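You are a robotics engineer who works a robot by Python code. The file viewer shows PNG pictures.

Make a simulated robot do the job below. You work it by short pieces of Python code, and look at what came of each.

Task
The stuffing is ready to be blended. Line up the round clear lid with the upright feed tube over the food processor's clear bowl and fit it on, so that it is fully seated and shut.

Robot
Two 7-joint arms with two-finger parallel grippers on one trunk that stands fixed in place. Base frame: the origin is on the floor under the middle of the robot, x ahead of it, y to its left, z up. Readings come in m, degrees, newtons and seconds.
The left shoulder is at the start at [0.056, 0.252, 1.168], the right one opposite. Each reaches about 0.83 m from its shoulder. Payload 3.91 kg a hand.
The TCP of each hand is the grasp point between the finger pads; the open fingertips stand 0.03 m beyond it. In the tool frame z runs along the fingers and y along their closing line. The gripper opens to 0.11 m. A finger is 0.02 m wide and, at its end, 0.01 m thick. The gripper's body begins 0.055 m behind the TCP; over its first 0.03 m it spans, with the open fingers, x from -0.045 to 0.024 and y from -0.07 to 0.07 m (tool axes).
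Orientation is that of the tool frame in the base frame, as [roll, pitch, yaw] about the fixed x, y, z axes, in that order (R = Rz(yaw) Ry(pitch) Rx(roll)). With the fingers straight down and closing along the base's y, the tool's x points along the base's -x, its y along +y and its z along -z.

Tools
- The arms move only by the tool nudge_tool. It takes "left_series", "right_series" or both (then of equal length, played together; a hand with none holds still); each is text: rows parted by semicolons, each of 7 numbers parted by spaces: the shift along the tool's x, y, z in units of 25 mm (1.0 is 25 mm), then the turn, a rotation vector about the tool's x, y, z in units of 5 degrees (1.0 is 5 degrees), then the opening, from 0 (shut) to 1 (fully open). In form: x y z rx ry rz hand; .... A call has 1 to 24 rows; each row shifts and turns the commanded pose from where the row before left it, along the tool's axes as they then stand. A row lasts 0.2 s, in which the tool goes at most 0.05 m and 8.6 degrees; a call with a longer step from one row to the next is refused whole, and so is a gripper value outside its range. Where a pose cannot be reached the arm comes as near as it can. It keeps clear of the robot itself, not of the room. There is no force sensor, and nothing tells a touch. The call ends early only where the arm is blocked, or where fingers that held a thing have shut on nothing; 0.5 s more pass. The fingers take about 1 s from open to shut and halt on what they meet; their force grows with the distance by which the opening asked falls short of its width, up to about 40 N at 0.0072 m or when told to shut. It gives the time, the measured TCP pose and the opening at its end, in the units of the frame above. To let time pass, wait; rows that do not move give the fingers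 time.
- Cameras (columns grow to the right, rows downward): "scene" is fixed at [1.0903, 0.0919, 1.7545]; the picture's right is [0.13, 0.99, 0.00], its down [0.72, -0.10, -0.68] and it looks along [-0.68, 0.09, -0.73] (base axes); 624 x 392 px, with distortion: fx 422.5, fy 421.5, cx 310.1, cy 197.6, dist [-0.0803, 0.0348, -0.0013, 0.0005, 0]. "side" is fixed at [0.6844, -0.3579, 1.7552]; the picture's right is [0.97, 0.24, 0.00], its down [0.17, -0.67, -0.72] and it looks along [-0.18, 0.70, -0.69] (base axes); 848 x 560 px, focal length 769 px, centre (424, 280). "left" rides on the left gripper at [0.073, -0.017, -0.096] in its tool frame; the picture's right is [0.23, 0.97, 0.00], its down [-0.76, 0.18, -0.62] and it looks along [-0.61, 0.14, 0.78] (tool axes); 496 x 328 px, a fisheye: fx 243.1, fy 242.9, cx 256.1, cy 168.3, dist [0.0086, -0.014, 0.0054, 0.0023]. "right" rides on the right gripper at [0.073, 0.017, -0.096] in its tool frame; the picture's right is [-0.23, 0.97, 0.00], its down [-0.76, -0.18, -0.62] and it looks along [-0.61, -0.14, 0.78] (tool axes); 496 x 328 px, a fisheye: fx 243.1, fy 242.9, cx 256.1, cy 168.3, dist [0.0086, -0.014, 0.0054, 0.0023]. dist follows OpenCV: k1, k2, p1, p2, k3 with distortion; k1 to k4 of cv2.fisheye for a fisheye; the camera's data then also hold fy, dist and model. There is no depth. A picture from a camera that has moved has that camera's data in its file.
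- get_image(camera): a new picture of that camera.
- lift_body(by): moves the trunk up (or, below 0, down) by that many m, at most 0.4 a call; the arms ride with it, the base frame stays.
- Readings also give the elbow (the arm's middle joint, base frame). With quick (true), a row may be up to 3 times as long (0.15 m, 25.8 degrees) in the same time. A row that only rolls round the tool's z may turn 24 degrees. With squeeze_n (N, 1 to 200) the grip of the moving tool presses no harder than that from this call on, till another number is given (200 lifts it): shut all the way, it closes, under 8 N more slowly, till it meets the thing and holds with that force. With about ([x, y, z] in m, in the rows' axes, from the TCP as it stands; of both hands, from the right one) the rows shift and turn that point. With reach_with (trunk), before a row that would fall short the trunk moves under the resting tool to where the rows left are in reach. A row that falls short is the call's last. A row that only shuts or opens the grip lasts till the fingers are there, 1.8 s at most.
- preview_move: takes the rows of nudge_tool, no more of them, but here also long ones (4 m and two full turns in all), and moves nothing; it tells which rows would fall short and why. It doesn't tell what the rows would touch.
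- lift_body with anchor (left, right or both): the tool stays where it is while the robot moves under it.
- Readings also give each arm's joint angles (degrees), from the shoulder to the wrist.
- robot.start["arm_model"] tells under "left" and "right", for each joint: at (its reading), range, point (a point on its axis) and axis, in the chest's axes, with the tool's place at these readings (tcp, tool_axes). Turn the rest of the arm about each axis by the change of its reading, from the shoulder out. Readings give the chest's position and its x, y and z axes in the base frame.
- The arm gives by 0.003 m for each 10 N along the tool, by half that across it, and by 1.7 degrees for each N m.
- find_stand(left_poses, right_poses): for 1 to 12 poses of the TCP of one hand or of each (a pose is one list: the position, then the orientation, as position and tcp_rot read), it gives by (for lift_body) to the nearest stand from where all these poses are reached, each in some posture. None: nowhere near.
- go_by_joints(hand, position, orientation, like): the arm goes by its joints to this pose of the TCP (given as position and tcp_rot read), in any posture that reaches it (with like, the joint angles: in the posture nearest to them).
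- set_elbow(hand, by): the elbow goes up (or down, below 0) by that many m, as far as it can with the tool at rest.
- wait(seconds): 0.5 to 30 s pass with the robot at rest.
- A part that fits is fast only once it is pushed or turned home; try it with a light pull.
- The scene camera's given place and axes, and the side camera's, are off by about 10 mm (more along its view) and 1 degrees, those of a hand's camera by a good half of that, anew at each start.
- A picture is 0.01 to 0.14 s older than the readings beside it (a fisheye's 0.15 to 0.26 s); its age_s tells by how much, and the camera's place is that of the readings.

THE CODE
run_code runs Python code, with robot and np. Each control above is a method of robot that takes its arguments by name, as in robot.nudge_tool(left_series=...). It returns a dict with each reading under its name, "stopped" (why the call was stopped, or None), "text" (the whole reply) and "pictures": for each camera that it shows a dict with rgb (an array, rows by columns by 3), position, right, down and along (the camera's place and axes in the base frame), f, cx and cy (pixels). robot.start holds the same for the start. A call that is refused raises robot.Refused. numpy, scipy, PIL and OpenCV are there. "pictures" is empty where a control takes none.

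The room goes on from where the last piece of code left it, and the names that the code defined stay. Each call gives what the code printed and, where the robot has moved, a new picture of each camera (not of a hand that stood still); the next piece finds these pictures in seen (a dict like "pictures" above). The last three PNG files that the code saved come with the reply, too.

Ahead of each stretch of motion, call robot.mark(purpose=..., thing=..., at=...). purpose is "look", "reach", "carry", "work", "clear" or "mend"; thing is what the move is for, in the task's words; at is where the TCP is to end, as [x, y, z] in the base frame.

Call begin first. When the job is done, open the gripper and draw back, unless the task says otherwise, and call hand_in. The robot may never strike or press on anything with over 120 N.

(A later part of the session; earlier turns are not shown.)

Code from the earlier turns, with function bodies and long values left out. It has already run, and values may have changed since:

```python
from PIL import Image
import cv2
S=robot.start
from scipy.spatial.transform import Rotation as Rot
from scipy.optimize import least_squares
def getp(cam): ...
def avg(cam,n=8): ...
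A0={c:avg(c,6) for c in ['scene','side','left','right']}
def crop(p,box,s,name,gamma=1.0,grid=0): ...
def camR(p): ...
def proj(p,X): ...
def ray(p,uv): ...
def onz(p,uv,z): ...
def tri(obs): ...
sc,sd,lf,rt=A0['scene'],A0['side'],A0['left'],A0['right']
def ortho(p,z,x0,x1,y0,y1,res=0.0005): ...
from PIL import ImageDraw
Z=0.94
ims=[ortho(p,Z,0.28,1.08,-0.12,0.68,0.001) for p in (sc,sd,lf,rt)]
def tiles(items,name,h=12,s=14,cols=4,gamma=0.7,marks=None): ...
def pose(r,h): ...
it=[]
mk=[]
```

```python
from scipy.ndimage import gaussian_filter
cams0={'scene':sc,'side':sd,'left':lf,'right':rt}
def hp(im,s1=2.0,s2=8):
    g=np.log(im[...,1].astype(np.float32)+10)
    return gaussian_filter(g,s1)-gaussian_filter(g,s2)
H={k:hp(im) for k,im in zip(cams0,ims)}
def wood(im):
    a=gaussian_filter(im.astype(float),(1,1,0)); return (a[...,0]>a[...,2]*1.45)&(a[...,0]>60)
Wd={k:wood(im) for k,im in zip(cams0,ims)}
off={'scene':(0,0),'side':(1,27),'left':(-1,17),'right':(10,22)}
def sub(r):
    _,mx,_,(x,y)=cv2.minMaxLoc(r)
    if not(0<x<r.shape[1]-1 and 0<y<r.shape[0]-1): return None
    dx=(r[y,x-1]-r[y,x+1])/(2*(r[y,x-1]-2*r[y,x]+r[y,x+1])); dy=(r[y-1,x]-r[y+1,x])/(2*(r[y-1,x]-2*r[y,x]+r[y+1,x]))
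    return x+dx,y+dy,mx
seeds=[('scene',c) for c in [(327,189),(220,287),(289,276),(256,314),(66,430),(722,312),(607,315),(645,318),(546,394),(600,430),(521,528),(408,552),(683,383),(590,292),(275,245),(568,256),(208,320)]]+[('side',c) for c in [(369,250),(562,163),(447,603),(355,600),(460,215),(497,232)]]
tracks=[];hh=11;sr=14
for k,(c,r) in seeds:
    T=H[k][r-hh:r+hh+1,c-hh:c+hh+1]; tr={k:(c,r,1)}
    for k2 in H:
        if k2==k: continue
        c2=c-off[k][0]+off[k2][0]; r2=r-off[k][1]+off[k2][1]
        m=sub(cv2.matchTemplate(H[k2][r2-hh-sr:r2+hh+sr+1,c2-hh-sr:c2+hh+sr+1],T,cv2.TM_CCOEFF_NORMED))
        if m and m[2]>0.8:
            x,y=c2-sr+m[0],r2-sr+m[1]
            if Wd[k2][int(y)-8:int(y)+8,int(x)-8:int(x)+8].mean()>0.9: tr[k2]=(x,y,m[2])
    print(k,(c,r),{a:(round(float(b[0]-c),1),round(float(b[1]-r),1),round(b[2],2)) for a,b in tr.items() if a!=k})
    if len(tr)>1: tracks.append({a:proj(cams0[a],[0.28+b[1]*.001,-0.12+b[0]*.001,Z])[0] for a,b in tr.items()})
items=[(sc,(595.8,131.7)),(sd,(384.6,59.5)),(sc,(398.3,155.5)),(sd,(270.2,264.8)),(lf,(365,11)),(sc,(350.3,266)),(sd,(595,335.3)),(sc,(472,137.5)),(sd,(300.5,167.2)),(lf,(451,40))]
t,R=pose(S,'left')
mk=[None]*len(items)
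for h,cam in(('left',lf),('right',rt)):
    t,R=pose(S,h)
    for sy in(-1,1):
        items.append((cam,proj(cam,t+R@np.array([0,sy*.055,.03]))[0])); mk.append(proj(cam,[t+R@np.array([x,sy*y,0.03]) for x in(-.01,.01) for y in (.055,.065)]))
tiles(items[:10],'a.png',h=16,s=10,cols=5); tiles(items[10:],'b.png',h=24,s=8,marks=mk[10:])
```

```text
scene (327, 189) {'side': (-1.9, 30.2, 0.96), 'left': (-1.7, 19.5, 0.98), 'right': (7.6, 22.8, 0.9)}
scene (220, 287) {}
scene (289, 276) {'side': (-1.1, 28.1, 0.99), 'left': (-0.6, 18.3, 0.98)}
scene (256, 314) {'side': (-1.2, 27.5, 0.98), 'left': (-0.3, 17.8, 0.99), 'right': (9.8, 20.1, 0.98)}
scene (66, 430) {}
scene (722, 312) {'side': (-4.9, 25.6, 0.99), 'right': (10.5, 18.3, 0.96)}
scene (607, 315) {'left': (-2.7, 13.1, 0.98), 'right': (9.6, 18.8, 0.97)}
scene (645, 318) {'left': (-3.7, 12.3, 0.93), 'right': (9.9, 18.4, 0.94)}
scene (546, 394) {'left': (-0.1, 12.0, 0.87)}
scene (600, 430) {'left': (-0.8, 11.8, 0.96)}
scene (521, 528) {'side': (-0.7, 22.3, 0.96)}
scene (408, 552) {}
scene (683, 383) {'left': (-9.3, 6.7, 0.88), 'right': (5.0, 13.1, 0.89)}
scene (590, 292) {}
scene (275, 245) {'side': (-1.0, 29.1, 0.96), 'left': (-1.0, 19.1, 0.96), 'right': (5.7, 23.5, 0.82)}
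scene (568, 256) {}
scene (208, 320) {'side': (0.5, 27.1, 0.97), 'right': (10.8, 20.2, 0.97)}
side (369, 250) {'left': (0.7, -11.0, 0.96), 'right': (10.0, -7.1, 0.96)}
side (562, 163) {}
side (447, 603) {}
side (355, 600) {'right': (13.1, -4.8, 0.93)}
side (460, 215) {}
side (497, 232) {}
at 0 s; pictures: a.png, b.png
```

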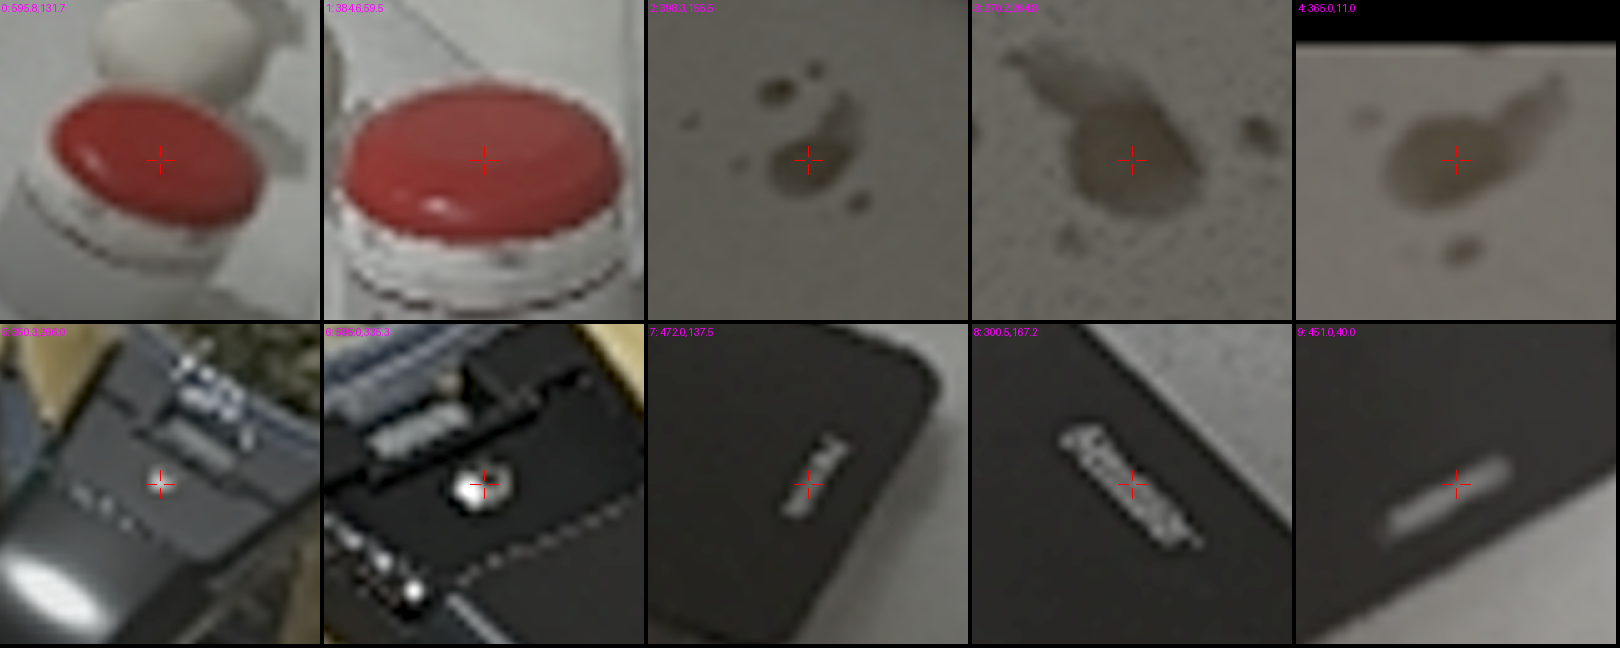

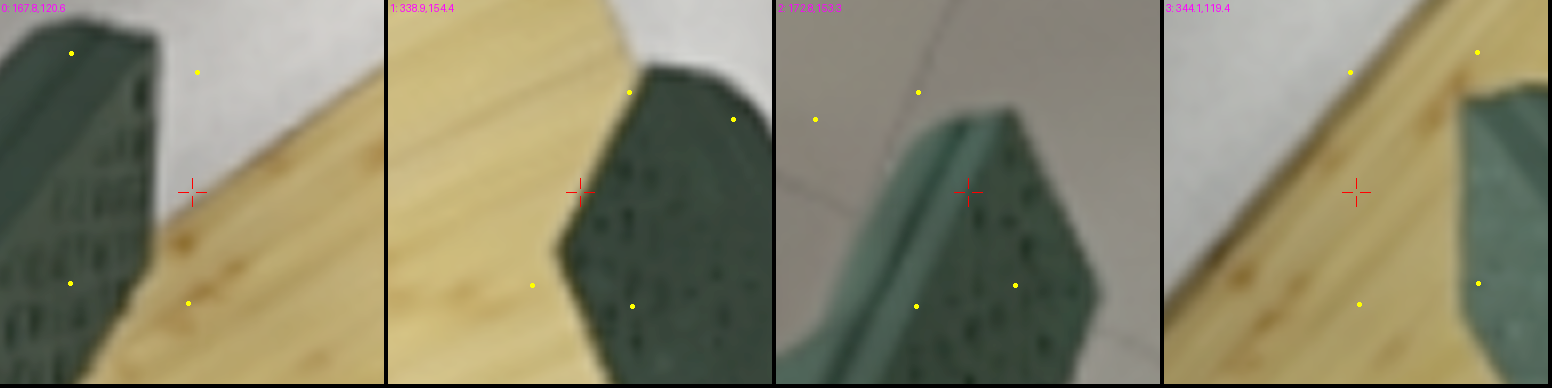

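```python
names=['scene','side','left','right']
def corr(p,x):
    q=dict(p); R=camR(p); q['position']=np.array(p['position'])+R@x[:3]; R2=R@Rot.from_rotvec(x[3:]).as_matrix()
    q['right'],q['down'],q['along']=R2.T; return q
# points: dict(obs=[(camname,pic,uv,sigma)], plane=bool)
PTS=[]
for tr in tracks:
    if 'scene' in tr and np.linalg.norm(tr['scene']-proj(sc,[0.28+.383,-0.12+.683,Z])[0])<1: continue
    PTS.append(dict(obs=[(k,cams0[k],uv,0.5) for k,uv in tr.items()],plane=True))
def addp(**kw): PTS.append(dict(obs=[(k,cams0[k],np.array(uv,float),0.6) for k,uv in kw.items()],plane=False))
addp(scene=(595.5,131.6),side=(384.4,59.8))
addp(scene=(403.3,159.8),side=(282.7,262.1),left=(365.6,20.1))
addp(scene=(350.3,265.8),side=(594.9,335.5))
addp(scene=(472.7,136.9),side=(300.0,167.4),left=(450.1,41.3))
KN=[]
obs=[(182,138),(190,141),(189,126),(194,131),(225,231),(228,225),(243,201.5),(246,204)]
i=0
for cn in('scene','side'):
  for h in('left','right'):
    t,R=pose(S,h)
    for sy in(-1,1):
        loc=[-0.0095,sy*0.06,0.03] if cn=='scene' else [0,sy*0.06-0.005,0.03]
        KN.append((cn,cams0[cn],it[i][1]+(np.array(obs[i])-192)/8,t+R@np.array(loc),0.7 if cn=='scene' else 1.2)); i+=1
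for h,uvs in(('left',[(163.8,100.98),(162.9,129.7),(346.9,138.3),(335.8,161.65)]),('right',[(178.7,142.55),(189.7,165.9),(357.2,107.4),(357.0,134.9)])):
    t,R=pose(S,h)
    for uv,(x,y) in zip(uvs,[(.0097,-.055),(-.0097,-.055),(.0097,.055),(-.0097,.055)]):
        KN.append((h,cams0[h],np.array(uv),t+R@np.array([x,y,.03]),1.0))
def BA():
    global CX,ZB,XP
    X0=np.array([tri([(o[1],o[2]) for o in p['obs']])[0] for p in PTS])
    def f(x):
        C={n:x[6*i:6*i+6] for i,n in enumerate(names)}; zb=x[24]; X=x[25:].reshape(-1,3); r=[]; cache={}
        def cc(n,p):
            if id(p) not in cache: cache[id(p)]=corr(p,C[n])
            return cache[id(p)]
        for n in names:
            k=1 if n in('scene','side') else 0.6
            r+=list(C[n]/(k*np.array([.007,.007,.012,.012,.012,.012])))
        for n,p,uv,Xk,s in KN: r+=list((proj(cc(n,p),Xk)[0]-uv)/s)
        for P_,Xi in zip(PTS,X):
            for n,p,uv,s in P_['obs']: r+=list((proj(cc(n,p),Xi)[0]-uv)/s)
            if P_['plane']: r.append((Xi[2]-zb)/0.0003)
        return np.array(r)
    s=least_squares(f,np.r_[np.zeros(24),0.93,X0.ravel()],loss='soft_l1',f_scale=1.5,x_scale=0.01)
    CX={n:s.x[6*i:6*i+6] for i,n in enumerate(names)}; ZB=s.x[24]; XP=s.x[25:].reshape(-1,3)
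    cov=np.linalg.inv(s.jac.T@s.jac); sdv=np.sqrt(np.diag(cov))
    print(CX,ZB,sdv[24]); print('rms',np.sqrt(np.mean(s.fun**2))); print(np.round(s.fun[:24+2*len(KN)],1)); print(np.round(s.fun[24+2*len(KN):],1))
    return sdv[25:].reshape(-1,3)
sdv=BA(); print(XP[-4:],sdv[-4:])
```

```text
{'scene': array([ 0.005 ,  0.0033, -0.0133, -0.0217, -0.0013, -0.0076]), 'side': array([-0.0022, -0.0011, -0.0112, -0.0021, -0.0017, -0.0029]), 'left': array([-0.0002,  0.0025,  0.0056,  0.0034,  0.0046,  0.0065]), 'right': array([-0.0071, -0.0011,  0.0008, -0.0002, -0.0068, -0.0016])} 0.9281537064545581 0.0019441982628357628
rms 0.4574359188068838
[ 0.7  0.5 -1.1 -1.8 -0.1 -0.6 -0.3 -0.2 -0.9 -0.2 -0.1 -0.2 -0.   0.6  0.8  0.5  0.6  0.9 -1.7 -0.3  0.1 -0.  -0.9 -0.2  1.3 -0.4 -0.2 -0.4  0.5
  0.5 -0.7  0.2  0.4 -1.2 -0.4 -0.5  0.3  0.1 -1.2  0.8  0.4 -0.1  0.4  0.5 -0.  -0.7 -1.   0.5 -0.3 -0.1  0.2  0.3 -0.4 -0.2  0.1  0.1]
[ 0.  -0.1  0.2 -0.  -0.1 -0.4  0.1  0.2 -0.  -0.   0.1  0.1 -0.1 -0.2 -0.2 -0.  -0.3  0.2 -0.2 -0.7 -0.4  0.1 -0.3  0.5 -0.2  0.2  0.1 -0.1  0.
 -0.3 -0.   0.  -0.1  0.1  0.3  0.1 -0.3 -0.1  0.  -0.2  0.   0.5  0.2 -0.4  0.   0.   0.  -0.2 -0.1  0.3 -0.1 -0.3  0.2  0.4  0.1  0.   0.3  0.2
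 -0.2  0.2  0.1 -0.3  0.3  0.2  0.5 -0.4 -0.   2.3 -1.2  0.2  0.3 -0.1 -0.1  0.  -0.2  0.4 -0.   0.2 -0.  -0.2 -0.3  0.1 -0.1  0.   0.  -0.1 -0.1
 -0.  -0.   0.1 -0.2  0.   0.2 -0.2 -0.2  0.2  0.1  0.2 -0.1  0.2 -0.3  0.1  0.2 -0.2  0.2 -0.   0.   0.2  0.1]
[[0.2285 1.0926 0.9618]
 [0.23   0.4856 0.9093]
 [0.726  0.2135 1.1553]
 [0.1721 0.7219 0.926 ]] [[0.0043 0.0087 0.0054]
 [0.0022 0.0029 0.0037]
 [0.0016 0.0018 0.002 ]
 [0.0031 0.0051 0.0045]]
at 0 s; pictures: none, as the robot has not moved
```

```python
C0={n:corr(cams0[n],CX[n]) for n in names}
crop(sd,(435,205,645,375),7,'a.png',0.8)
crop(sc,(320,175,455,290),10,'b.png',0.8)
crop(rt,(420,140,496,225),12,'c.png',0.9)
```

```text
at 0 s; pictures: a.png, b.png, c.png
```

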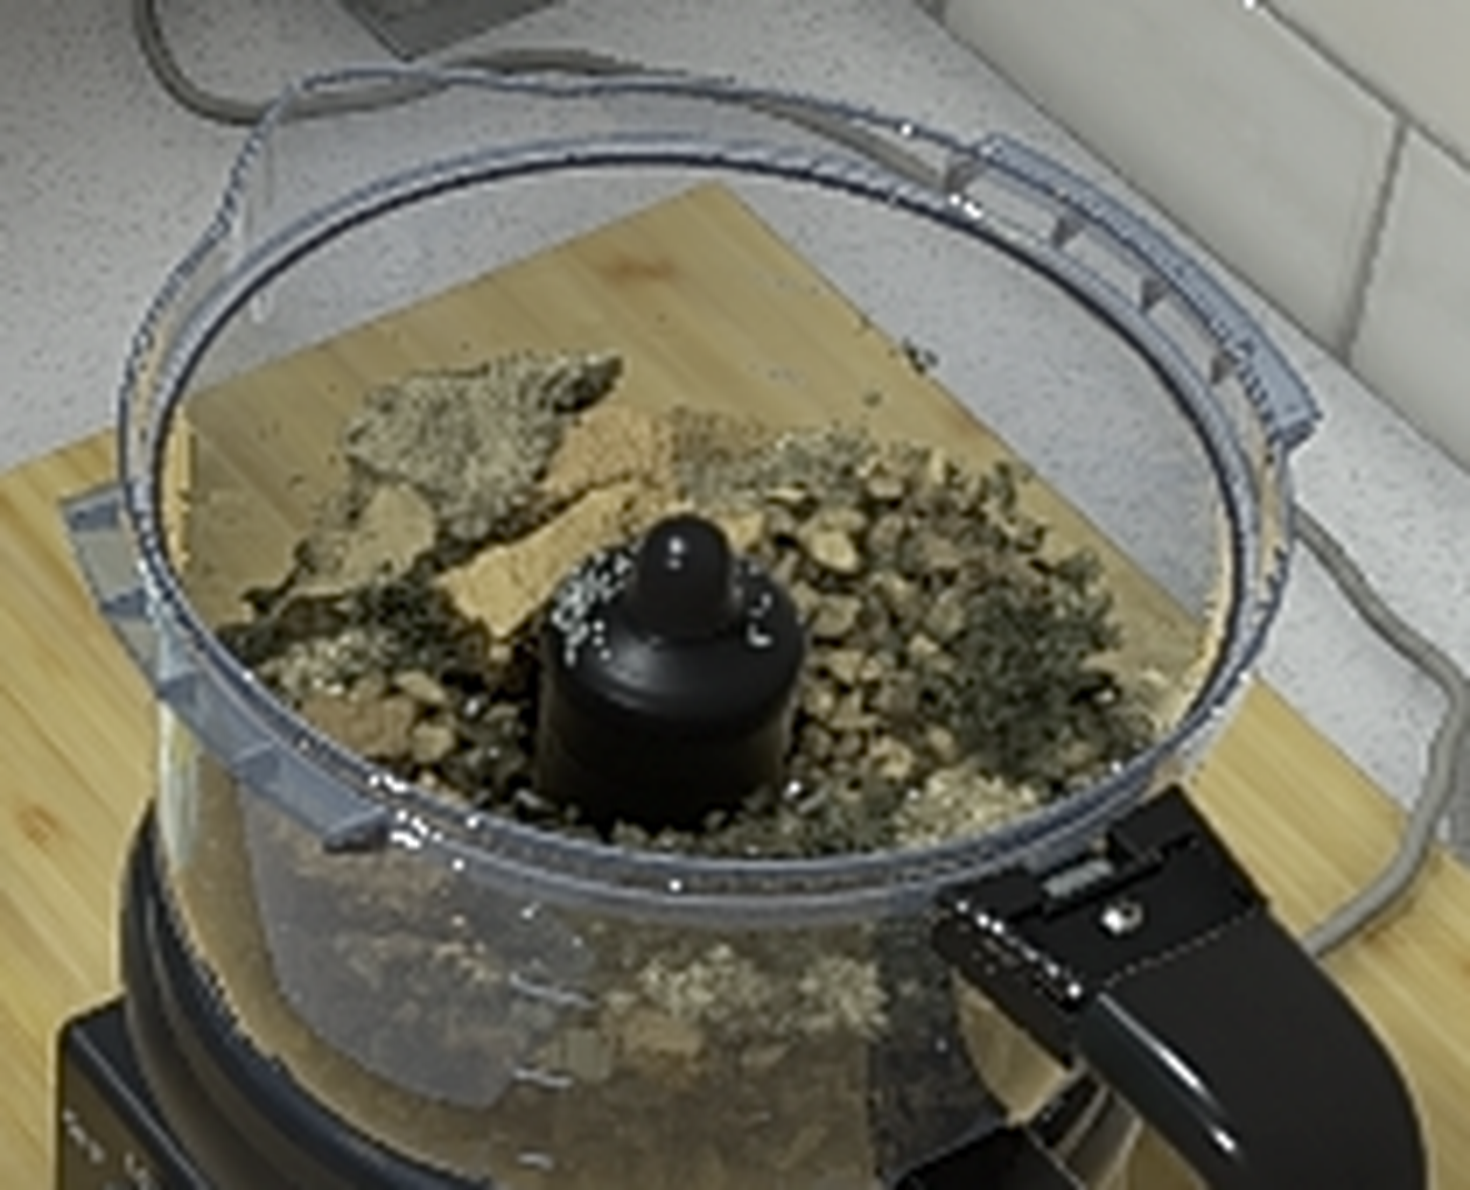

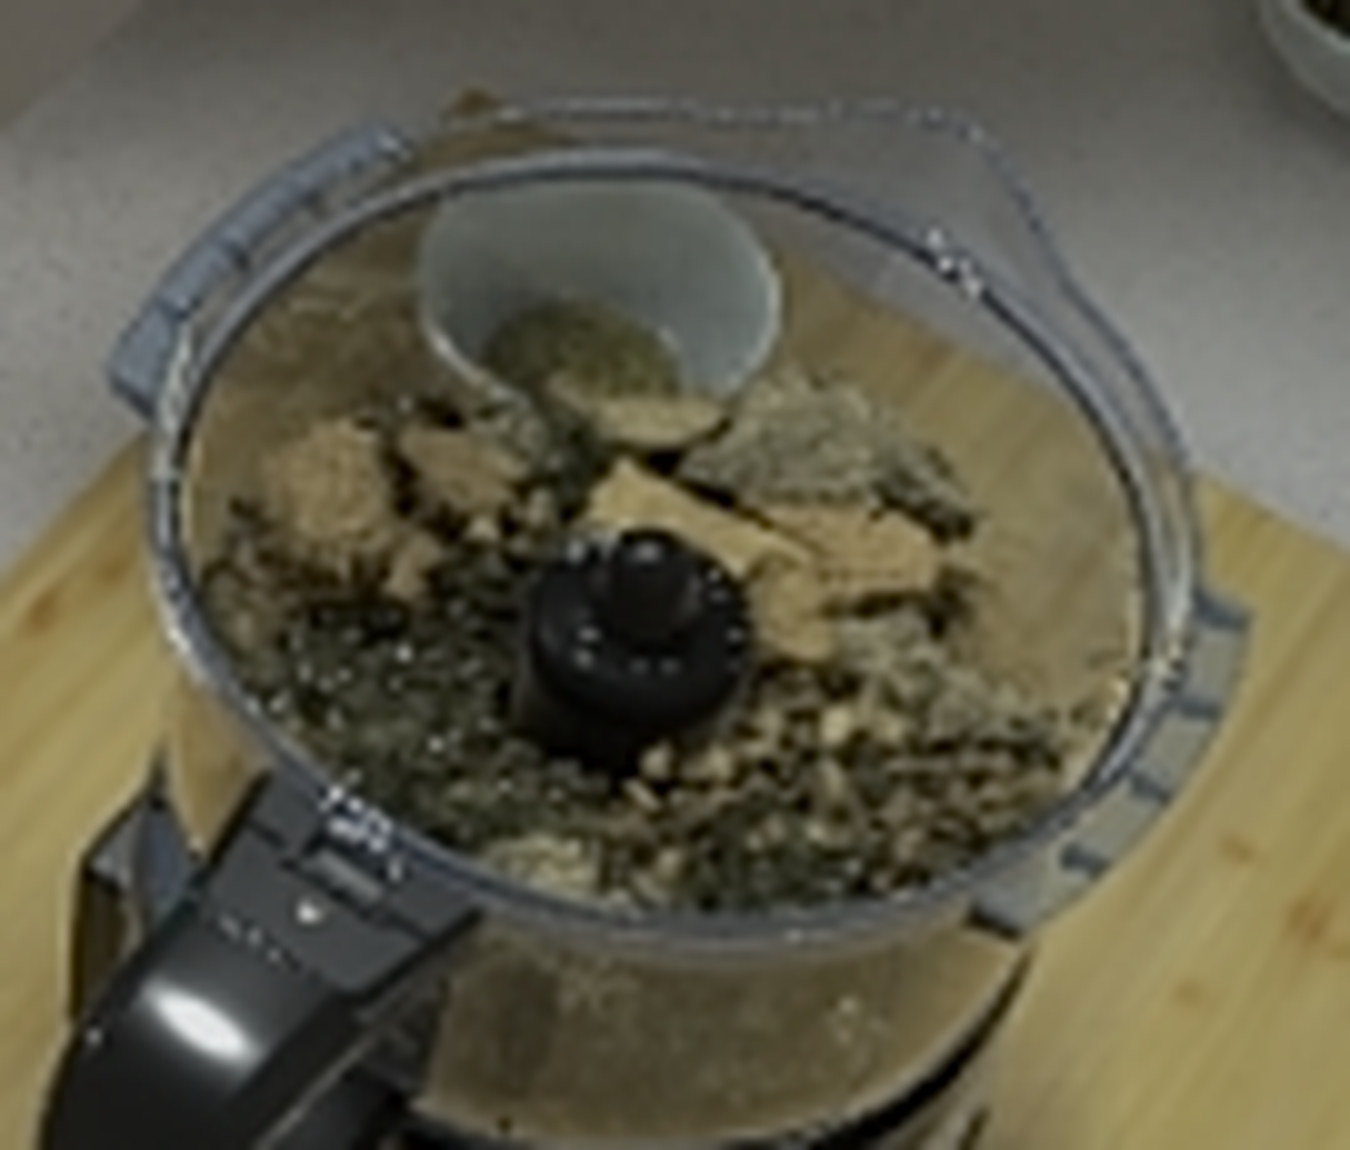

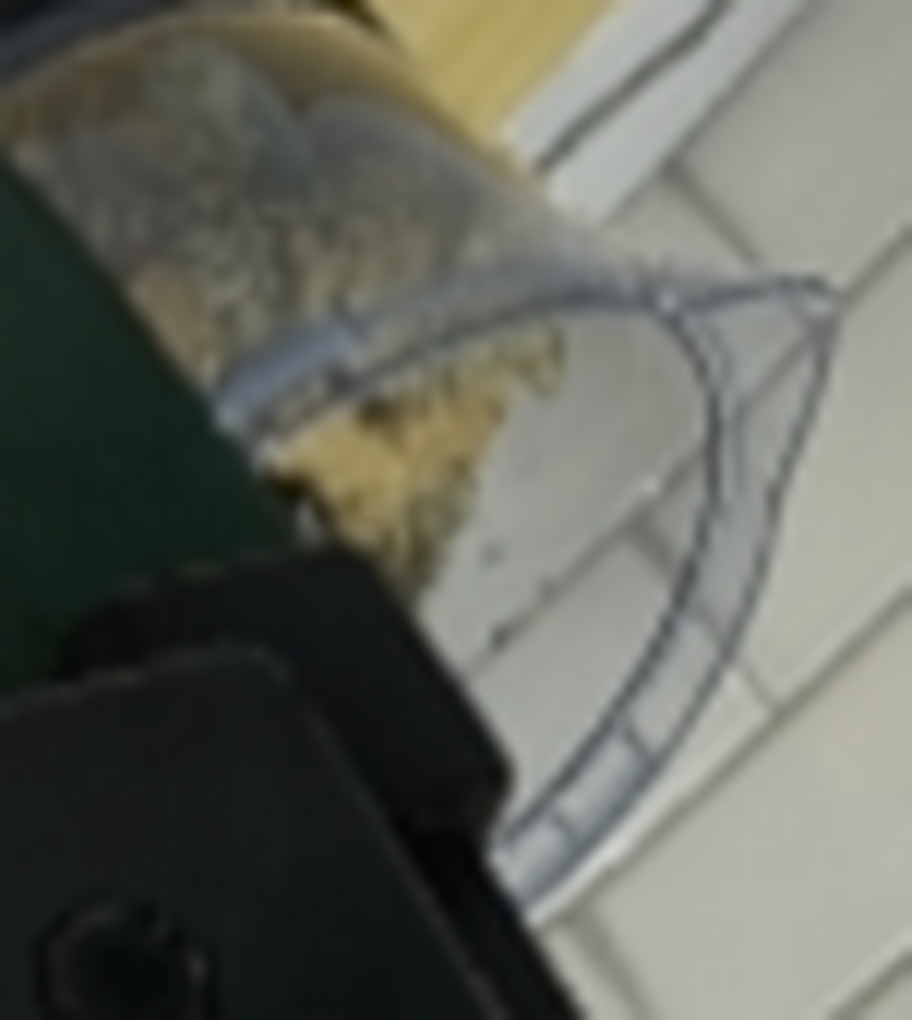

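```python
def px(pts,x0,y0,s): return np.array(pts,float)/s+np.array([x0,y0])-0.5
SD=lambda p:px(p,435,205,7); SC=lambda p:px(p,320,175,10); RT=lambda p:px(p,420,140,12)
def fitcirc(obs,x0):
    def f(x): return np.concatenate([np.linalg.norm(onz(p,uv,x[2])[:,:2]-x[:2],axis=1)-x[3] for p,uv in obs])*1000
    s=least_squares(f,x0); return s.x,np.round(s.fun,1)
ledge=[('side',SD([(158,480),(185,375),(260,285),(370,215),(500,172),(650,158),(800,172),(950,222),(1080,300),(1180,405),(1235,520),(1237,600)])),
 ('scene',SC([(180,490),(205,380),(290,272),(400,205),(520,175),(650,170),(800,200),(1020,325),(1100,430),(1145,550),(1145,660)])),
 ('right',RT([(700,350),(718,440),(700,550),(650,665),(560,785)]))]
rim=[('side',SD([(128,400),(160,300),(650,84),(760,95),(860,116),(1100,215),(1220,325),(1287,520),(1270,620),(1215,712),(675,884),(458,835),(305,744),(150,575)])),
 ('scene',SC([(185,345),(400,150),(520,112),(620,105),(1150,400),(1188,500),(1188,590),(1160,680),(795,935),(600,922),(178,635),(160,500)])),
 ('right',RT([(350,383),(450,332),(560,300),(750,590),(720,680),(650,780),(560,880)]))]
print('ledge',fitcirc([(C0[n],u) for n,u in ledge],[.65,.29,1.16,.08]))
print('rim',fitcirc([(C0[n],u) for n,u in rim],[.65,.29,1.16,.08]))
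bc=fitcirc([(C0[n],u) for n,u in ledge],[.65,.29,1.16,.08])[0]
def pol(X,c): d=X[:2]-c[:2]; return round(np.hypot(*d),4),round(np.degrees(np.arctan2(d[1],d[0])),1)
for nm,a,b in [('dot',(1122,916),(308,912)),('slot',(1077,878),(345,875)),('flA1',(63,507),(375,122)),('flA2',(327,842),(108,368)),('flB1',(1000,137),(1253,615)),('flB2',(1322,412),(1022,935)),('spout',(315,82),(970,130)),('spin',(686,552),(648,560))]:
    X,e=tri([(C0['side'],SD(a)),(C0['scene'],SC(b))]); print(nm,X,e,pol(X,bc))
# lid
LS=lambda p:px(p,490,440,5); LC=lambda p:px(p,215,285,9); LR=lambda p:px(p,270,140,9); LL=lambda p:px(p,120,110,6)
lidrim=[('side',LS([(113,570),(125,470),(165,385),(230,310),(380,235),(480,223),(580,237),(700,280),(965,585)])),
 ('scene',LC([(140,650),(150,560),(420,243),(600,208),(740,228),(930,380),(985,470),(1012,590),(1005,690)])),
 ('right',LR([(212,480),(420,237),(560,207),(680,230),(785,310),(807,400),(520,657)])),('left',LL([(250,283),(330,320),(400,395),(423,470)]))]
lc,e=fitcirc([(C0[n],u) for n,u in lidrim],[.76,.07,.95,.09]); print('lid',lc,e)
for nm,o in [('key',[('side',LS((259,244))),('scene',LC((866,255))),('right',LR((742,228)))]),('t1',[('scene',LC((357,215))),('right',LR((337,224)))]),('t2',[('scene',LC((120,475))),('right',LR((178,415)))]),('t3',[('scene',LC((1049,742))),('side',LS((765,261)))])]:
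    X,e=tri([(C0[n],u) for n,u in o]); print(nm,X,e,pol(X,lc))
X=onz(C0['side'],LS((1002,535)),X[2])[0]; print('t4',X,pol(X,lc))
tube=[('side',LS([(257,315),(280,265),(350,213),(440,163),(535,135),(600,155),(645,205),(650,255),(610,310),(540,357),(460,402),(370,427),(310,407),(270,365)])),
 ('scene',LC([(500,240),(530,180),(600,142),(680,168),(760,222),(850,290),(905,370),(880,435),(815,485),(740,463),(650,405),(560,335),(515,285)])),
 ('right',LR([(530,520),(560,468),(640,443),(720,467),(790,515),(815,560),(780,610),(720,630),(620,600),(555,560)])),
 ('left',LL([(165,465),(195,432),(250,450),(310,500),(345,550),(240,558),(190,510)]))]
def fittube(obs,x0):
    def f(x):
        r=[]
        for p,uv in obs:
            d=onz(p,uv,x[2])[:,:2]-x[:2]; c,s=np.cos(x[3]),np.sin(x[3]); a=d@[c,s]; b=d@[-s,c]
            q=(np.abs(a/x[4])**x[6]+np.abs(b/x[5])**x[6])**(1/x[6]); r.append(np.hypot(a,b)*(1-1/q)*1000)
        return np.concatenate(r)
    s=least_squares(f,x0); return s.x,np.round(s.fun,1)
tb,e=fittube([(C0[n],u) for n,u in tube],[.72,.11,1.02,2.35,.02,.04,2.5]); print('tube',tb,np.degrees(tb[3]),e,pol(tb,lc))
```

```text
ledge (array([0.6489, 0.2941, 1.1505, 0.0889]), array([-0.3, -0.1, -0.7, -0.6, -0.1,  0.1,  0.7, -0.2, -0.7, -0.7,  0.4,  0.3, -0.6,  0.1,  0.3,  0.6,  0.1,  0.2, -0.1,  0.4, -0.3, -0. ,  0.5,
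        0.9, -0.4, -0.5,  0.6,  0.1]))
rim (array([0.6489, 0.2941, 1.1615, 0.0953]), array([-0.9,  0. ,  0.9,  0.1, -0.3,  1.3,  1.2, -0.3, -0.3, -0.2,  1.3,  1.7, -0.2,  0.2, -2.5, -1.5,  0.3,  0.6, -0.8, -0.6, -1.8, -3. ,  0.5,
        0. ,  1.2, -2.7,  1.2,  1.3,  0.8, -2. ,  2.1,  1.2,  1.2]))
dot [0.726  0.2135 1.1554] [array([0.1, 0.2]), array([ 0.1, -0.1])] (np.float64(0.1115), np.float64(-46.3))
slot [0.7186 0.2213 1.1539] [array([0.1, 0.1]), array([ 0. , -0.1])] (np.float64(0.1007), np.float64(-46.2))
flA1 [0.5496 0.2598 1.1579] [array([-0. , -0.1]), array([-0. ,  0.1])] (np.float64(0.1051), np.float64(-161.0))
flA2 [0.6056 0.1977 1.1574] [array([-0.2, -0.4]), array([-0.1,  0.2])] (np.float64(0.1056), np.float64(-114.2))
flB1 [0.6882 0.3923 1.1583] [array([-0. , -0.1]), array([-0. ,  0.1])] (np.float64(0.1058), np.float64(68.2))
flB2 [0.748  0.3311 1.1595] [array([0.2, 0.4]), array([ 0.2, -0.3])] (np.float64(0.1058), np.float64(20.5))
spout [0.5686 0.3748 1.1608] [array([-0.1, -0.2]), array([-0.1,  0.1])] (np.float64(0.1139), np.float64(134.9))
spin [0.649  0.2931 1.14  ] [array([-0., -0.]), array([-0.,  0.])] (np.float64(0.0009), np.float64(-86.7))
lid [0.7729 0.0772 0.939  0.0957] [-1.1 -0.6 -0.8 -0.4  0.5  1.2  0.9  1.3  2.1  0.9  0.7  0.1  0.1  1.2 -1.5 -0.2  0.1  0.  -2.4  1.3  1.9 -0.1 -0.1 -0.5 -1.7  0.8 -0.1 -2.2 -1.4]
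key [0.6986 0.1506 0.9393] [array([-1.6,  1.1]), array([0. , 0.4]), array([0.6, 0.5])] (np.float64(0.1045), np.float64(135.4))
t1 [0.6714 0.0324 0.9358] [array([ 0., -0.]), array([-0.,  0.])] (np.float64(0.111), np.float64(-156.2))
t2 [ 0.7309 -0.0224  0.9372] [array([ 0.7, -0.1]), array([-0.5,  0.1])] (np.float64(0.1082), np.float64(-112.9))
t3 [0.8183 0.175  0.9438] [array([ 0., -0.]), array([0., 0.])] (np.float64(0.1077), np.float64(65.1))
t4 [0.8736 0.117  0.9438] (np.float64(0.1082), np.float64(21.6))
tube [0.7414 0.1094 1.0124 2.343  0.0255 0.0484 2.62  ] 134.24174933590334 [-0.9 -0.7 -1.4 -1.1  0.  -0.2 -0.  -0.1 -0.5 -0.8 -0.4  0.5 -0.6 -0.4  0.  -0.5 -0.1 -1.8 -2.3 -1.4  0.2 -0.9  0.7 -1.6 -2.1 -1.5 -0.3 -0.1  1.9
  2.6  2.3  1.5  0.9  0.6 -0.7 -1.2 -1.3  0.4 -0.3  0.7  1.2  0.   5.8  3.6] (np.float64(0.045), np.float64(134.5))
at 0 s; pictures: none, as the robot has not moved
```

```python
def Rdown(ydeg):
    a=np.radians(ydeg); y=np.array([np.cos(a),np.sin(a),0]); z=np.array([0,0,-1.]); return np.stack([np.cross(y,z),y,z],1)
def eul(R): return list(map(float,Rot.from_matrix(R).as_euler('xyz',degrees=True)))
def P6(t,R): return list(map(float,t))+eul(R)
g=np.array([.7414,.1094,.99]); f_=np.array([.680,.2616,1.213])
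for h in('left','right'):
  for y0 in(134.4,-45.6):
    ps=[P6(g+[0,0,.08],Rdown(y0)),P6(g,Rdown(y0)),P6(f_+[0,0,.05],Rdown(y0+180)),P6(f_,Rdown(y0+180))]
    for nm,pp in(('all',ps),('grasp',ps[:2]),('place',ps[2:])):
        try:
            r=robot.find_stand(**{h+'_poses':pp}); print(h,y0,nm,r['text'][:300])
        except robot.Refused as e: print(h,y0,nm,'ref',e)
```

```text
left 134.4 all by: None
left 134.4 grasp by: None
left 134.4 place by: None
left -45.6 all by: None
left -45.6 grasp by: None
left -45.6 place by: None
right 134.4 all by: None
right 134.4 grasp by: None
right 134.4 place by: None
right -45.6 all by: None
right -45.6 grasp by: None
right -45.6 place by: None
at 0 s; pictures: scene, side
```

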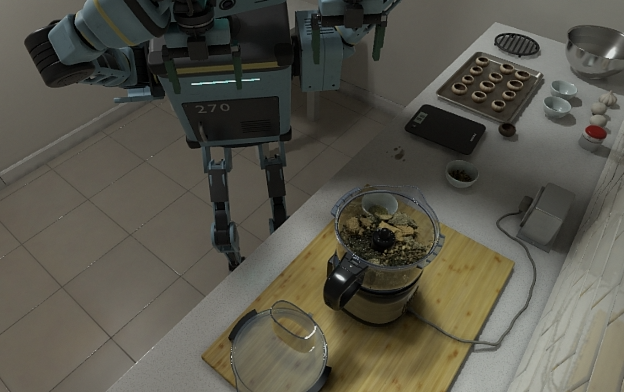

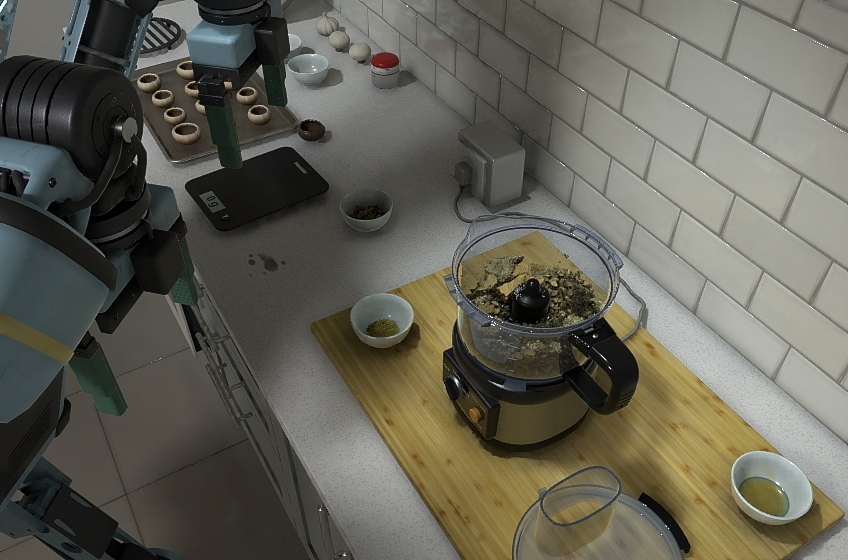

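```python
AM=S['arm_model']
def fk(h,q,r=S,full=False):
    m=AM[h]; Rm=np.eye(3); tm=np.zeros(3); pts=[]
    for i in range(7):
        p=np.array(m['point'][i]); a=np.array(m['axis'][i]); a=a/np.linalg.norm(a)
        pts.append(Rm@p+tm)
        Ri=Rot.from_rotvec(a*np.radians(q[i]-m['at'][i])).as_matrix()
        tm=Rm@(p-Ri@p)+tm; Rm=Rm@Ri
    Rc=np.array(r['chest axes']).T; tc=np.array(r['chest position'])
    t=Rc@(Rm@np.array(m['tcp'])+tm)+tc; R=Rc@Rm@np.array(m['tool_axes']).T
    if full: return t,R,np.array(pts)@Rc.T+tc
    return t,R
print(fk('left',S['left_joint angles']),fk('right',S['right_joint angles']))
def ik(h,t,R,q0,r=S,w=0.002,wm=0.0007):
    rg=np.array(AM[h]['range']); mid=rg.mean(1); hw=(rg[:,1]-rg[:,0])/2
    def f(q):
        a,B=fk(h,q,r); return np.r_[(a-t)*1000/2,np.degrees(Rot.from_matrix(B@R.T).as_rotvec()),(q-q0)*w,((q-mid)/hw)**3*wm*100]
    s=least_squares(f,np.clip(q0,rg[:,0]+.3,rg[:,1]-.3),bounds=(rg[:,0],rg[:,1]),max_nfev=60)
    return s.x,np.linalg.norm(s.fun[:3])*2,np.linalg.norm(s.fun[3:6])
def Rtilt(off,al,camup):
    o=np.array([np.cos(np.radians(off)),np.sin(np.radians(off)),0]); a=np.radians(al); up=np.array([0,0,1.])
    z=-(o*np.sin(a)+up*np.cos(a)); x=o*np.cos(a)-up*np.sin(a)
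    if camup: x=-x
    return np.stack([x,np.cross(z,x),z],1)
def hv(d): return np.array([np.cos(np.radians(d)),np.sin(np.radians(d)),0])
# tube foot height
foot=[('side',LS([(225,490),(245,545),(300,580),(370,578),(450,540),(560,470),(550,315),(490,297),(400,325)])),('scene',LC([(525,400),(570,470),(650,540),(730,592),(810,612),(880,570),(900,480),(620,290),(700,315),(560,320)]))]
for n,uv in foot:
    def f(z):
        x=tb; d=onz(C0[n],uv,z[0])[:,:2]-x[:2]; c,s=np.cos(x[3]),np.sin(x[3]); a=d@[c,s]; b=d@[-s,c]
        q=(np.abs(a/x[4])**x[6]+np.abs(b/x[5])**x[6])**(1/x[6]); return np.hypot(a,b)*(1-1/q)*1000
    s=least_squares(f,[.95]); print(n,s.x,np.round(s.fun,1))
rng=np.random.default_rng(0)
def sols(h,t,R,n=14):
    rg=np.array(AM[h]['range']); out=[]
    for i in range(n):
        q0=np.array(S[h+'_joint angles']) if i==0 else rng.uniform(rg[:,0],rg[:,1])
        q,e1,e2=ik(h,t,R,q0,w=0.0002)
        if e1<1 and e2<.5 and not any(np.abs(q-o).max()<25 for o in out): out.append(q)
    return out
T0=np.array([.7414,.1094,1.0124])
for cu in(1,0):
    print('right pick camup',cu)
    for q in sols('right',T0+hv(224.4)*.021+[0,0,-.039],Rtilt(224.4,58,cu)): print(np.round(q),fk('right',q,full=True)[2][3])
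    print('left place camup',cu)
    for q in sols('left',np.array([.680,.2616,1.232])+hv(223.7)*.009,Rtilt(223.7,35,cu)): print(np.round(q),fk('left',q,full=True)[2][3])
```

```text
(array([0.3425, 0.264 , 1.3462]), array([[-1.    , -0.0014,  0.0007],
       [-0.0015,  1.    ,  0.0001],
       [-0.0007,  0.    , -1.    ]])) (array([ 0.3655, -0.0141,  1.3149]), array([[-1.0001, -0.002 ,  0.0007],
       [-0.0021,  1.    , -0.0015],
       [-0.0007, -0.0014, -1.0001]]))
side [0.9422] [-0.9  1.   0.3  0.3 -0.9 -0.1  0.4  0.5 -0.9]
scene [0.9411] [-0.2 -0.6 -0.4 -0.6 -0.6 -0.3  2.1 -0.6 -0.9 -1.6]
right pick camup 1
[ 120.   -6. -132.   48.  137.   -7.  169.] [ 0.3848 -0.195   1.1868]
[ 112.   -1. -111.   48.  -85.   16.   10.] [ 0.3878 -0.2164  1.1518]
[  99.   -0.  -78.   48. -112.   31.    4.] [ 0.3795 -0.2212  1.0908]
left place camup 1
[ 143.   21. -104.   59.  -99.   94.   77.] [0.341  0.3416 1.3183]
[109. -19.  21.  59. 125. 107.  22.] [0.3752 0.1536 1.1722]
[ 127.   20.  -71.   59. -128.  109.   70.] [0.3676 0.339  1.2518]
right pick camup 0
[ 99.  -0. -78.  48.  68. -31.   4.] [ 0.3796 -0.2214  1.0912]
[  86.   -8.  -43.   48. -136.   44.  169.] [ 0.3561 -0.1877  1.0367]
[ 108.    0.  -99.   48.  -97.   22. -171.] [ 0.3865 -0.2223  1.1295]
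left place camup 0
[ 131.   21.  -81.   59. -119.  105. -107.] [0.3606 0.3438 1.2708]
[ 154.   15. -130.   59.  -78.   81. -103.] [0.3185 0.3161 1.3653]
[ 125.   19.  -67.   59.   48. -110.   69.] [0.3703 0.3362 1.2444]
[ 142.   21. -102.   59.   79.  -95.   77.] [0.3429 0.3427 1.314 ]
[ 109.  -20.   23.   59.  124.  107. -159.] [0.3745 0.1514 1.1733]
[ 107.  -13.    9.   59.  -41. -113.   27.] [0.3829 0.1838 1.1632]
at 0 s; pictures: none, as the robot has not moved
```

```python
def rows(t0,R0,path):
    out=[]; t,R=t0,R0
    for t1,R1,g in path:
        d=R.T@(t1-t)/0.025; w=np.degrees(Rot.from_matrix(R.T@R1).as_rotvec())/5
        out.append(' '.join(f'{v:.4f}' for v in [*d,*w,g])); t,R=t1,R1
    return '; '.join(out)
UP=np.array([0,0,1.])
def grip(T,off,al,camup,zc,ext):
    # finger centre line crosses the tube's centre line at depth zc under its top; the tip goes ext beyond
    R=Rtilt(off,al,camup); return T-UP*zc+R[:,2]*(ext-0.03),R
def tipcorn(t,R): return [t+R@np.array([x,0,.03]) for x in(-.01,.01)]
tl,Rl=pose(S,'left'); tr_,Rr=pose(S,'right')
Th=np.array([.34,.17,1.32]); th=185
for zl,zr in[(0.014,0.052),(0.018,0.050),(0.022,0.048)]:
    gl=grip(Th,th-90,35,1,zl,0.013); gr=grip(Th,th+90,55,0,zr,0.008)
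    print([c-Th for c in tipcorn(*gl)],[c-Th for c in tipcorn(*gr)])
    pl=[(gl[0]-gl[1][:,2]*d,gl[1],g) for d,g in[(.08,.75),(.04,.75),(.02,.75),(.01,.75),(0,.75),(0,.48),(0,.48)]]
    pr=[(gr[0],gr[1],.48)]*len(pl)
    r=robot.preview_move(left_series=rows(tl,Rl,pl),right_series=rows(tr_,Rr,pr)); print(r['text'])
```

```text
[array([-0.0001,  0.0007, -0.0304]), array([ 0.0014, -0.0156, -0.0189])] [array([-0.0011,  0.0122, -0.0484]), array([-0.0001,  0.0008, -0.0648])]
every row is in reach
[array([-0.0001,  0.0007, -0.0344]), array([ 0.0014, -0.0156, -0.0229])] [array([-0.0011,  0.0122, -0.0464]), array([-0.0001,  0.0008, -0.0628])]
every row is in reach
[array([-0.0001,  0.0007, -0.0384]), array([ 0.0014, -0.0156, -0.0269])] [array([-0.0011,  0.0122, -0.0444]), array([-0.0001,  0.0008, -0.0608])]
every row is in reach
at 0 s; pictures: scene, side
```

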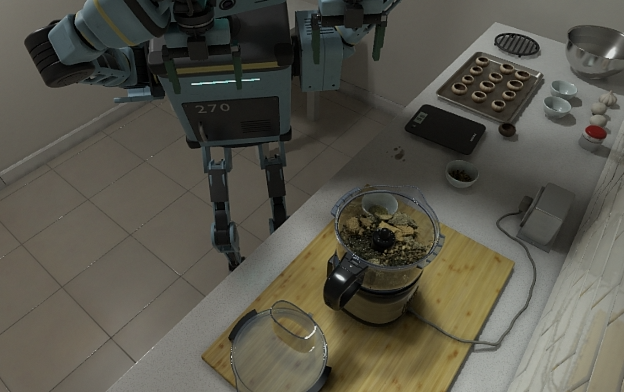

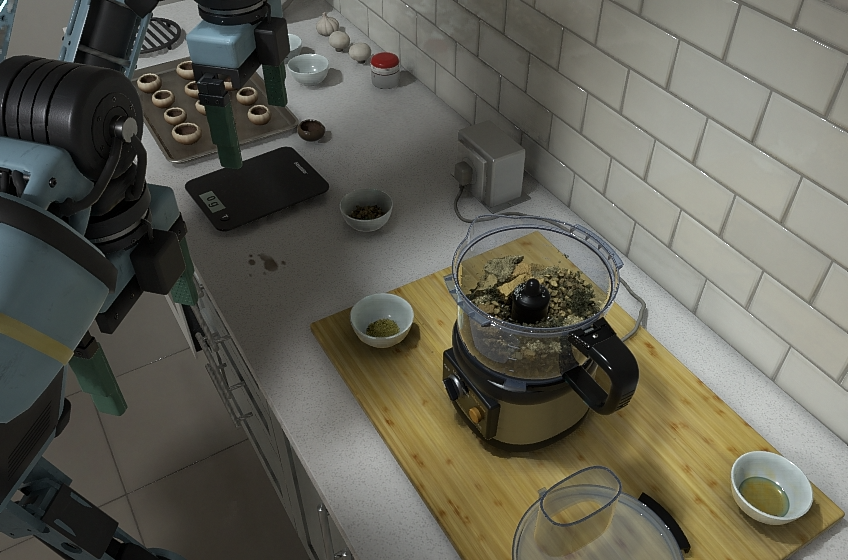

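```python
gl=grip(Th,th-90,35,1,0.016,0.013); gr=grip(Th,th+90,55,0,0.051,0.008)
pl=[(gl[0]-gl[1][:,2]*d,gl[1],.48) for d in[.08,.04,.02,0,-.005,-.01,-.015,-.02,-.03,-.04,-.06,-.08,-.1]]
pr=[(gr[0],gr[1],.48)]*len(pl)
r=robot.preview_move(left_series=rows(tl,Rl,pl),right_series=rows(tr_,Rr,pr)); print(r['text'], [k for k in r])
from scipy.spatial.transform import Slerp
def slerp(R0,R1,s): return R0@Rot.from_rotvec(Rot.from_matrix(R0.T@R1).as_rotvec()*s).as_matrix()
def bez(ps,s):
    ps=[np.array(p,float) for p in ps]
    while len(ps)>1: ps=[a*(1-s)+b*s for a,b in zip(ps[:-1],ps[1:])]
    return ps[0]
def track(h,path,q,r=S,every=2):
    for i,(t,R,g) in enumerate(path):
        q,e1,e2=ik(h,t,R,q,r,w=0.01)
        if i%every==0 or i==len(path)-1: print(i,t,np.round(q),round(e1,1),round(e2,1),'elbow',fk(h,q,r,True)[2][3])
    return q
gp=grip(T0,224.4,55,0,0.051,0.008)
pre=gp[0]+hv(224.4)*0.075+UP*0.035
ss=np.linspace(0,1,15)[1:]
path=[(bez([tr_,[.52,-.03,1.18],pre],s),slerp(Rr,gp[1],s),1) for s in ss]+[(gp[0],gp[1],1)]
q=track('right',path,np.array(S['right_joint angles']))
TH=np.array([.53,.08,1.275]); THH=190
path=[grip(bez([T0,T0+UP*.06,[.62,.0,1.10],TH],s),224.4+(THH-134.4)*s,55,0,.051,.008)+(0,) for s in ss]
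q=track('right',path,q)
TF=np.array([.680,.2616,1.2345])
path=[grip(bez([TF,TF+UP*.08,TH],s),223.7+(THH-90-223.7)*s,35,1,.016,.013)+(0,) for s in ss]
path.append((path[-1][0]-path[-1][1][:,2]*.08,path[-1][1],1))
q=track('left',path,np.array([143,21,-104,59,-99,94,77.]))
print('handle',tri([(C0['side'],(632,385)),(C0['scene'],(329,298))]))
```

```text
every row is in reach ['stopped', 'text', 'every row is in reach', 'pictures']
0 [ 0.3866 -0.0169  1.2941] [ 144.   12.  -71.   88.  118. -112.   83.] 0.0 0.0 elbow [ 0.3359 -0.2962  1.3462]
2 [ 0.4311 -0.0175  1.2544] [ 139.   16.  -73.   93.  107. -104.   74.] 0.0 0.0 elbow [ 0.3477 -0.3155  1.3193]
4 [ 0.4755 -0.0144  1.2133] [134.  19. -76.  96.  96. -95.  65.] 0.0 0.0 elbow [ 0.3575 -0.3315  1.2894]
6 [ 0.5198 -0.0077  1.1706] [128.  21. -79.  98.  86. -84.  58.] 0.0 0.0 elbow [ 0.3655 -0.3429  1.2565]
8 [0.5642 0.0026 1.1263] [122.  22. -82.  96.  76. -73.  50.] 0.0 0.0 elbow [ 0.3719 -0.3479  1.2209]
10 [0.6085 0.0166 1.0806] [116.  21. -84.  91.  67. -60.  42.] 0.0 0.0 elbow [ 0.377  -0.3441  1.1833]
12 [0.6528 0.0342 1.0333] [109.  18. -86.  82.  62. -45.  32.] 0.0 0.0 elbow [ 0.3806 -0.3282  1.1454]
14 [0.7285 0.0968 0.974 ] [102.  -2. -82.  44.  74. -32.   2.] 0.0 0.0 elbow [ 0.3815 -0.2101  1.1058]
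0 [0.7276 0.0944 0.9864] [102.  -2. -79.  43.  81. -34.  -8.] 0.0 0.0 elbow [ 0.3823 -0.2134  1.108 ]
2 [0.7162 0.0823 1.0099] [102.   2. -74.  47.  88. -40. -21.] 0.0 0.0 elbow [ 0.3847 -0.2348  1.1112]
4 [0.6941 0.0649 1.0341] [102.   7. -71.  54.  94. -47. -29.] 0.0 0.0 elbow [ 0.3853 -0.2657  1.1135]
6 [0.6639 0.0475 1.0622] [103.  12. -68.  62.  99. -53. -34.] 0.0 0.0 elbow [ 0.3833 -0.2961  1.1181]
8 [0.6284 0.0354 1.0973] [104.  16. -65.  68. 103. -60. -36.] 0.0 0.0 elbow [ 0.3808 -0.3188  1.1276]
10 [0.5901 0.0337 1.1427] [107.  18. -63.  73. 108. -67. -38.] 0.0 0.0 elbow [ 0.3807 -0.3274  1.1449]
12 [0.5516 0.0477 1.2013] [112.  15. -60.  73. 113. -74. -38.] 0.0 0.0 elbow [ 0.3843 -0.3146  1.1743]
13 [0.5331 0.0623 1.2366] [116.  12. -59.  70. 116. -77. -38.] 0.0 0.0 elbow [ 0.3861 -0.2971  1.1955]
0 [0.6712 0.2551 1.2432] [ 144.   24. -103.   63.  -99.   91.   70.] 0.0 0.0 elbow [0.3332 0.3587 1.3217]
2 [0.6638 0.2504 1.2612] [145.  29. -99.  69. -96.  86.  55.] 0.0 0.0 elbow [0.3198 0.3879 1.3222]
4 [0.6511 0.2385 1.2743] [144.  33. -94.  72. -91.  82.  39.] 0.0 0.0 elbow [0.3105 0.4095 1.3172]
6 [0.6332 0.2192 1.2826] [143.  36. -89.  75. -85.  81.  23.] 0.0 0.0 elbow [0.3062 0.4229 1.3095]
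8 [0.6101 0.1923 1.2859] [141.  37. -84.  77. -78.  81.   8.] 0.0 0.0 elbow [0.3074 0.428  1.3007]
10 [0.5816 0.1573 1.2844] [138.  36. -80.  78. -71.  82.  -5.] 0.0 0.0 elbow [0.314  0.4247 1.292 ]
12 [0.5475 0.1142 1.278 ] [135.  34. -76.  80. -64.  84. -17.] 0.0 0.0 elbow [0.3257 0.4123 1.2836]
14 [0.5203 0.1348 1.3385] [140.  32. -72.  73. -58.  95. -25.] 0.0 0.0 elbow [0.3179 0.4061 1.3076]
handle (array([0.7711, 0.1711, 1.1361]), [array([0.4, 0.7]), array([ 0.2, -0.4])])
at 0 s; pictures: scene, side
```

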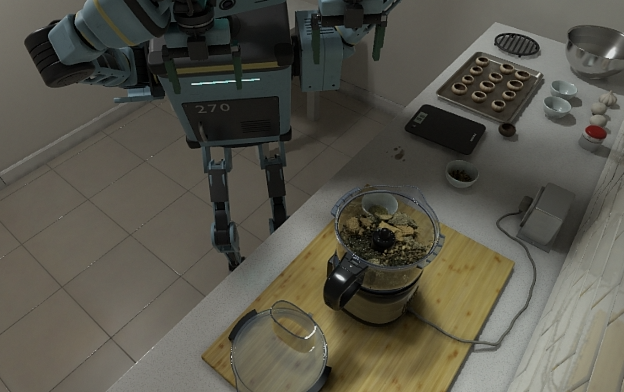

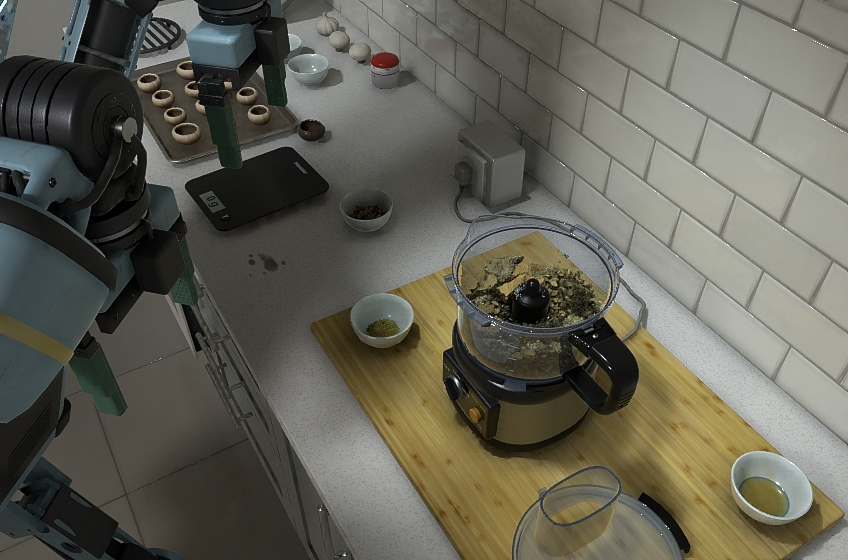

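```python
def ease(n,a=0.22):
    u=np.linspace(0,1,401); v=np.clip(np.minimum(u,1-u)/a,0,1); v=np.sin(v*np.pi/2); c=np.cumsum(v); c=(c-c[0])/(c[-1]-c[0])
    return np.interp(np.arange(1,n+1)/n,u,c)
CMD={'left':(tl,Rl),'right':(tr_,Rr)}
LAST=S
def go(**kw):
    global LAST
    args={k:v for k,v in kw.items() if k not in('left','right')}
    for h in('left','right'):
        if h in kw: args[h+'_series']=rows(*CMD[h],kw[h])
    r=robot.nudge_tool(**args); LAST=r
    print(r['text'])
    for h in('left','right'):
        if h in kw: CMD[h]=kw[h][-1][:2]
        t,R=pose(r,h); print(h,'err mm',(t-CMD[h][0])*1000,'deg',np.degrees(Rot.from_matrix(R@CMD[h][1].T).as_rotvec()))
    return r
pre=gp[0]+hv(224.4)*0.07+UP*0.045
path=[(bez([tr_,[.53,-.04,1.17],pre],s),slerp(Rr,gp[1],s),1) for s in ease(14)]
print(robot.preview_move(right_series=rows(tr_,Rr,path+[(gp[0],gp[1],1)]))['text'])
robot.mark(purpose='reach',thing='feed tube of the clear lid',at=list(map(float,gp[0])))
r1=go(right=path)
```

```text
every row is in reach
time: 3.4
left_position: [0.3422, 0.2653, 1.3466]
left_tcp_rot: [-180.0, 0.2, -179.9]
left_gripper_width: 0.11
left_joint angles: [12.8, 138.9, 50.8, 98.0, -35.0, 106.0, -135.7]
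left_elbow: [0.1222, 0.454, 1.4278]
right_position: [0.6791, 0.0478, 1.02]
right_tcp_rot: [-179.7, 54.8, -135.0]
right_gripper_width: 0.11
right_joint angles: [108.5, 14.9, -89.0, 73.6, 65.6, -36.0, 24.3]
right_elbow: [0.3827, -0.3089, 1.1396]
right joints allow a turn about the tool's z of: [190.0, -360.0]
trunk travel left (down, up): [-0.429, 0.086]
chest position: [0.0368, -0.0006, 1.1766]
chest axes: [[0.9169, 0.0, -0.3991], [0.0, 1.0, 0.0], [0.3991, 0.0, 0.9169]]
left err mm [-0.1  0.1  0.1] deg [ 0.0002 -0.1    -0.    ]
right err mm [ 0.5888 -0.0147  0.9813] deg [-0.2633  0.0208  0.3546]
at 3 s; pictures: scene, right, side
```

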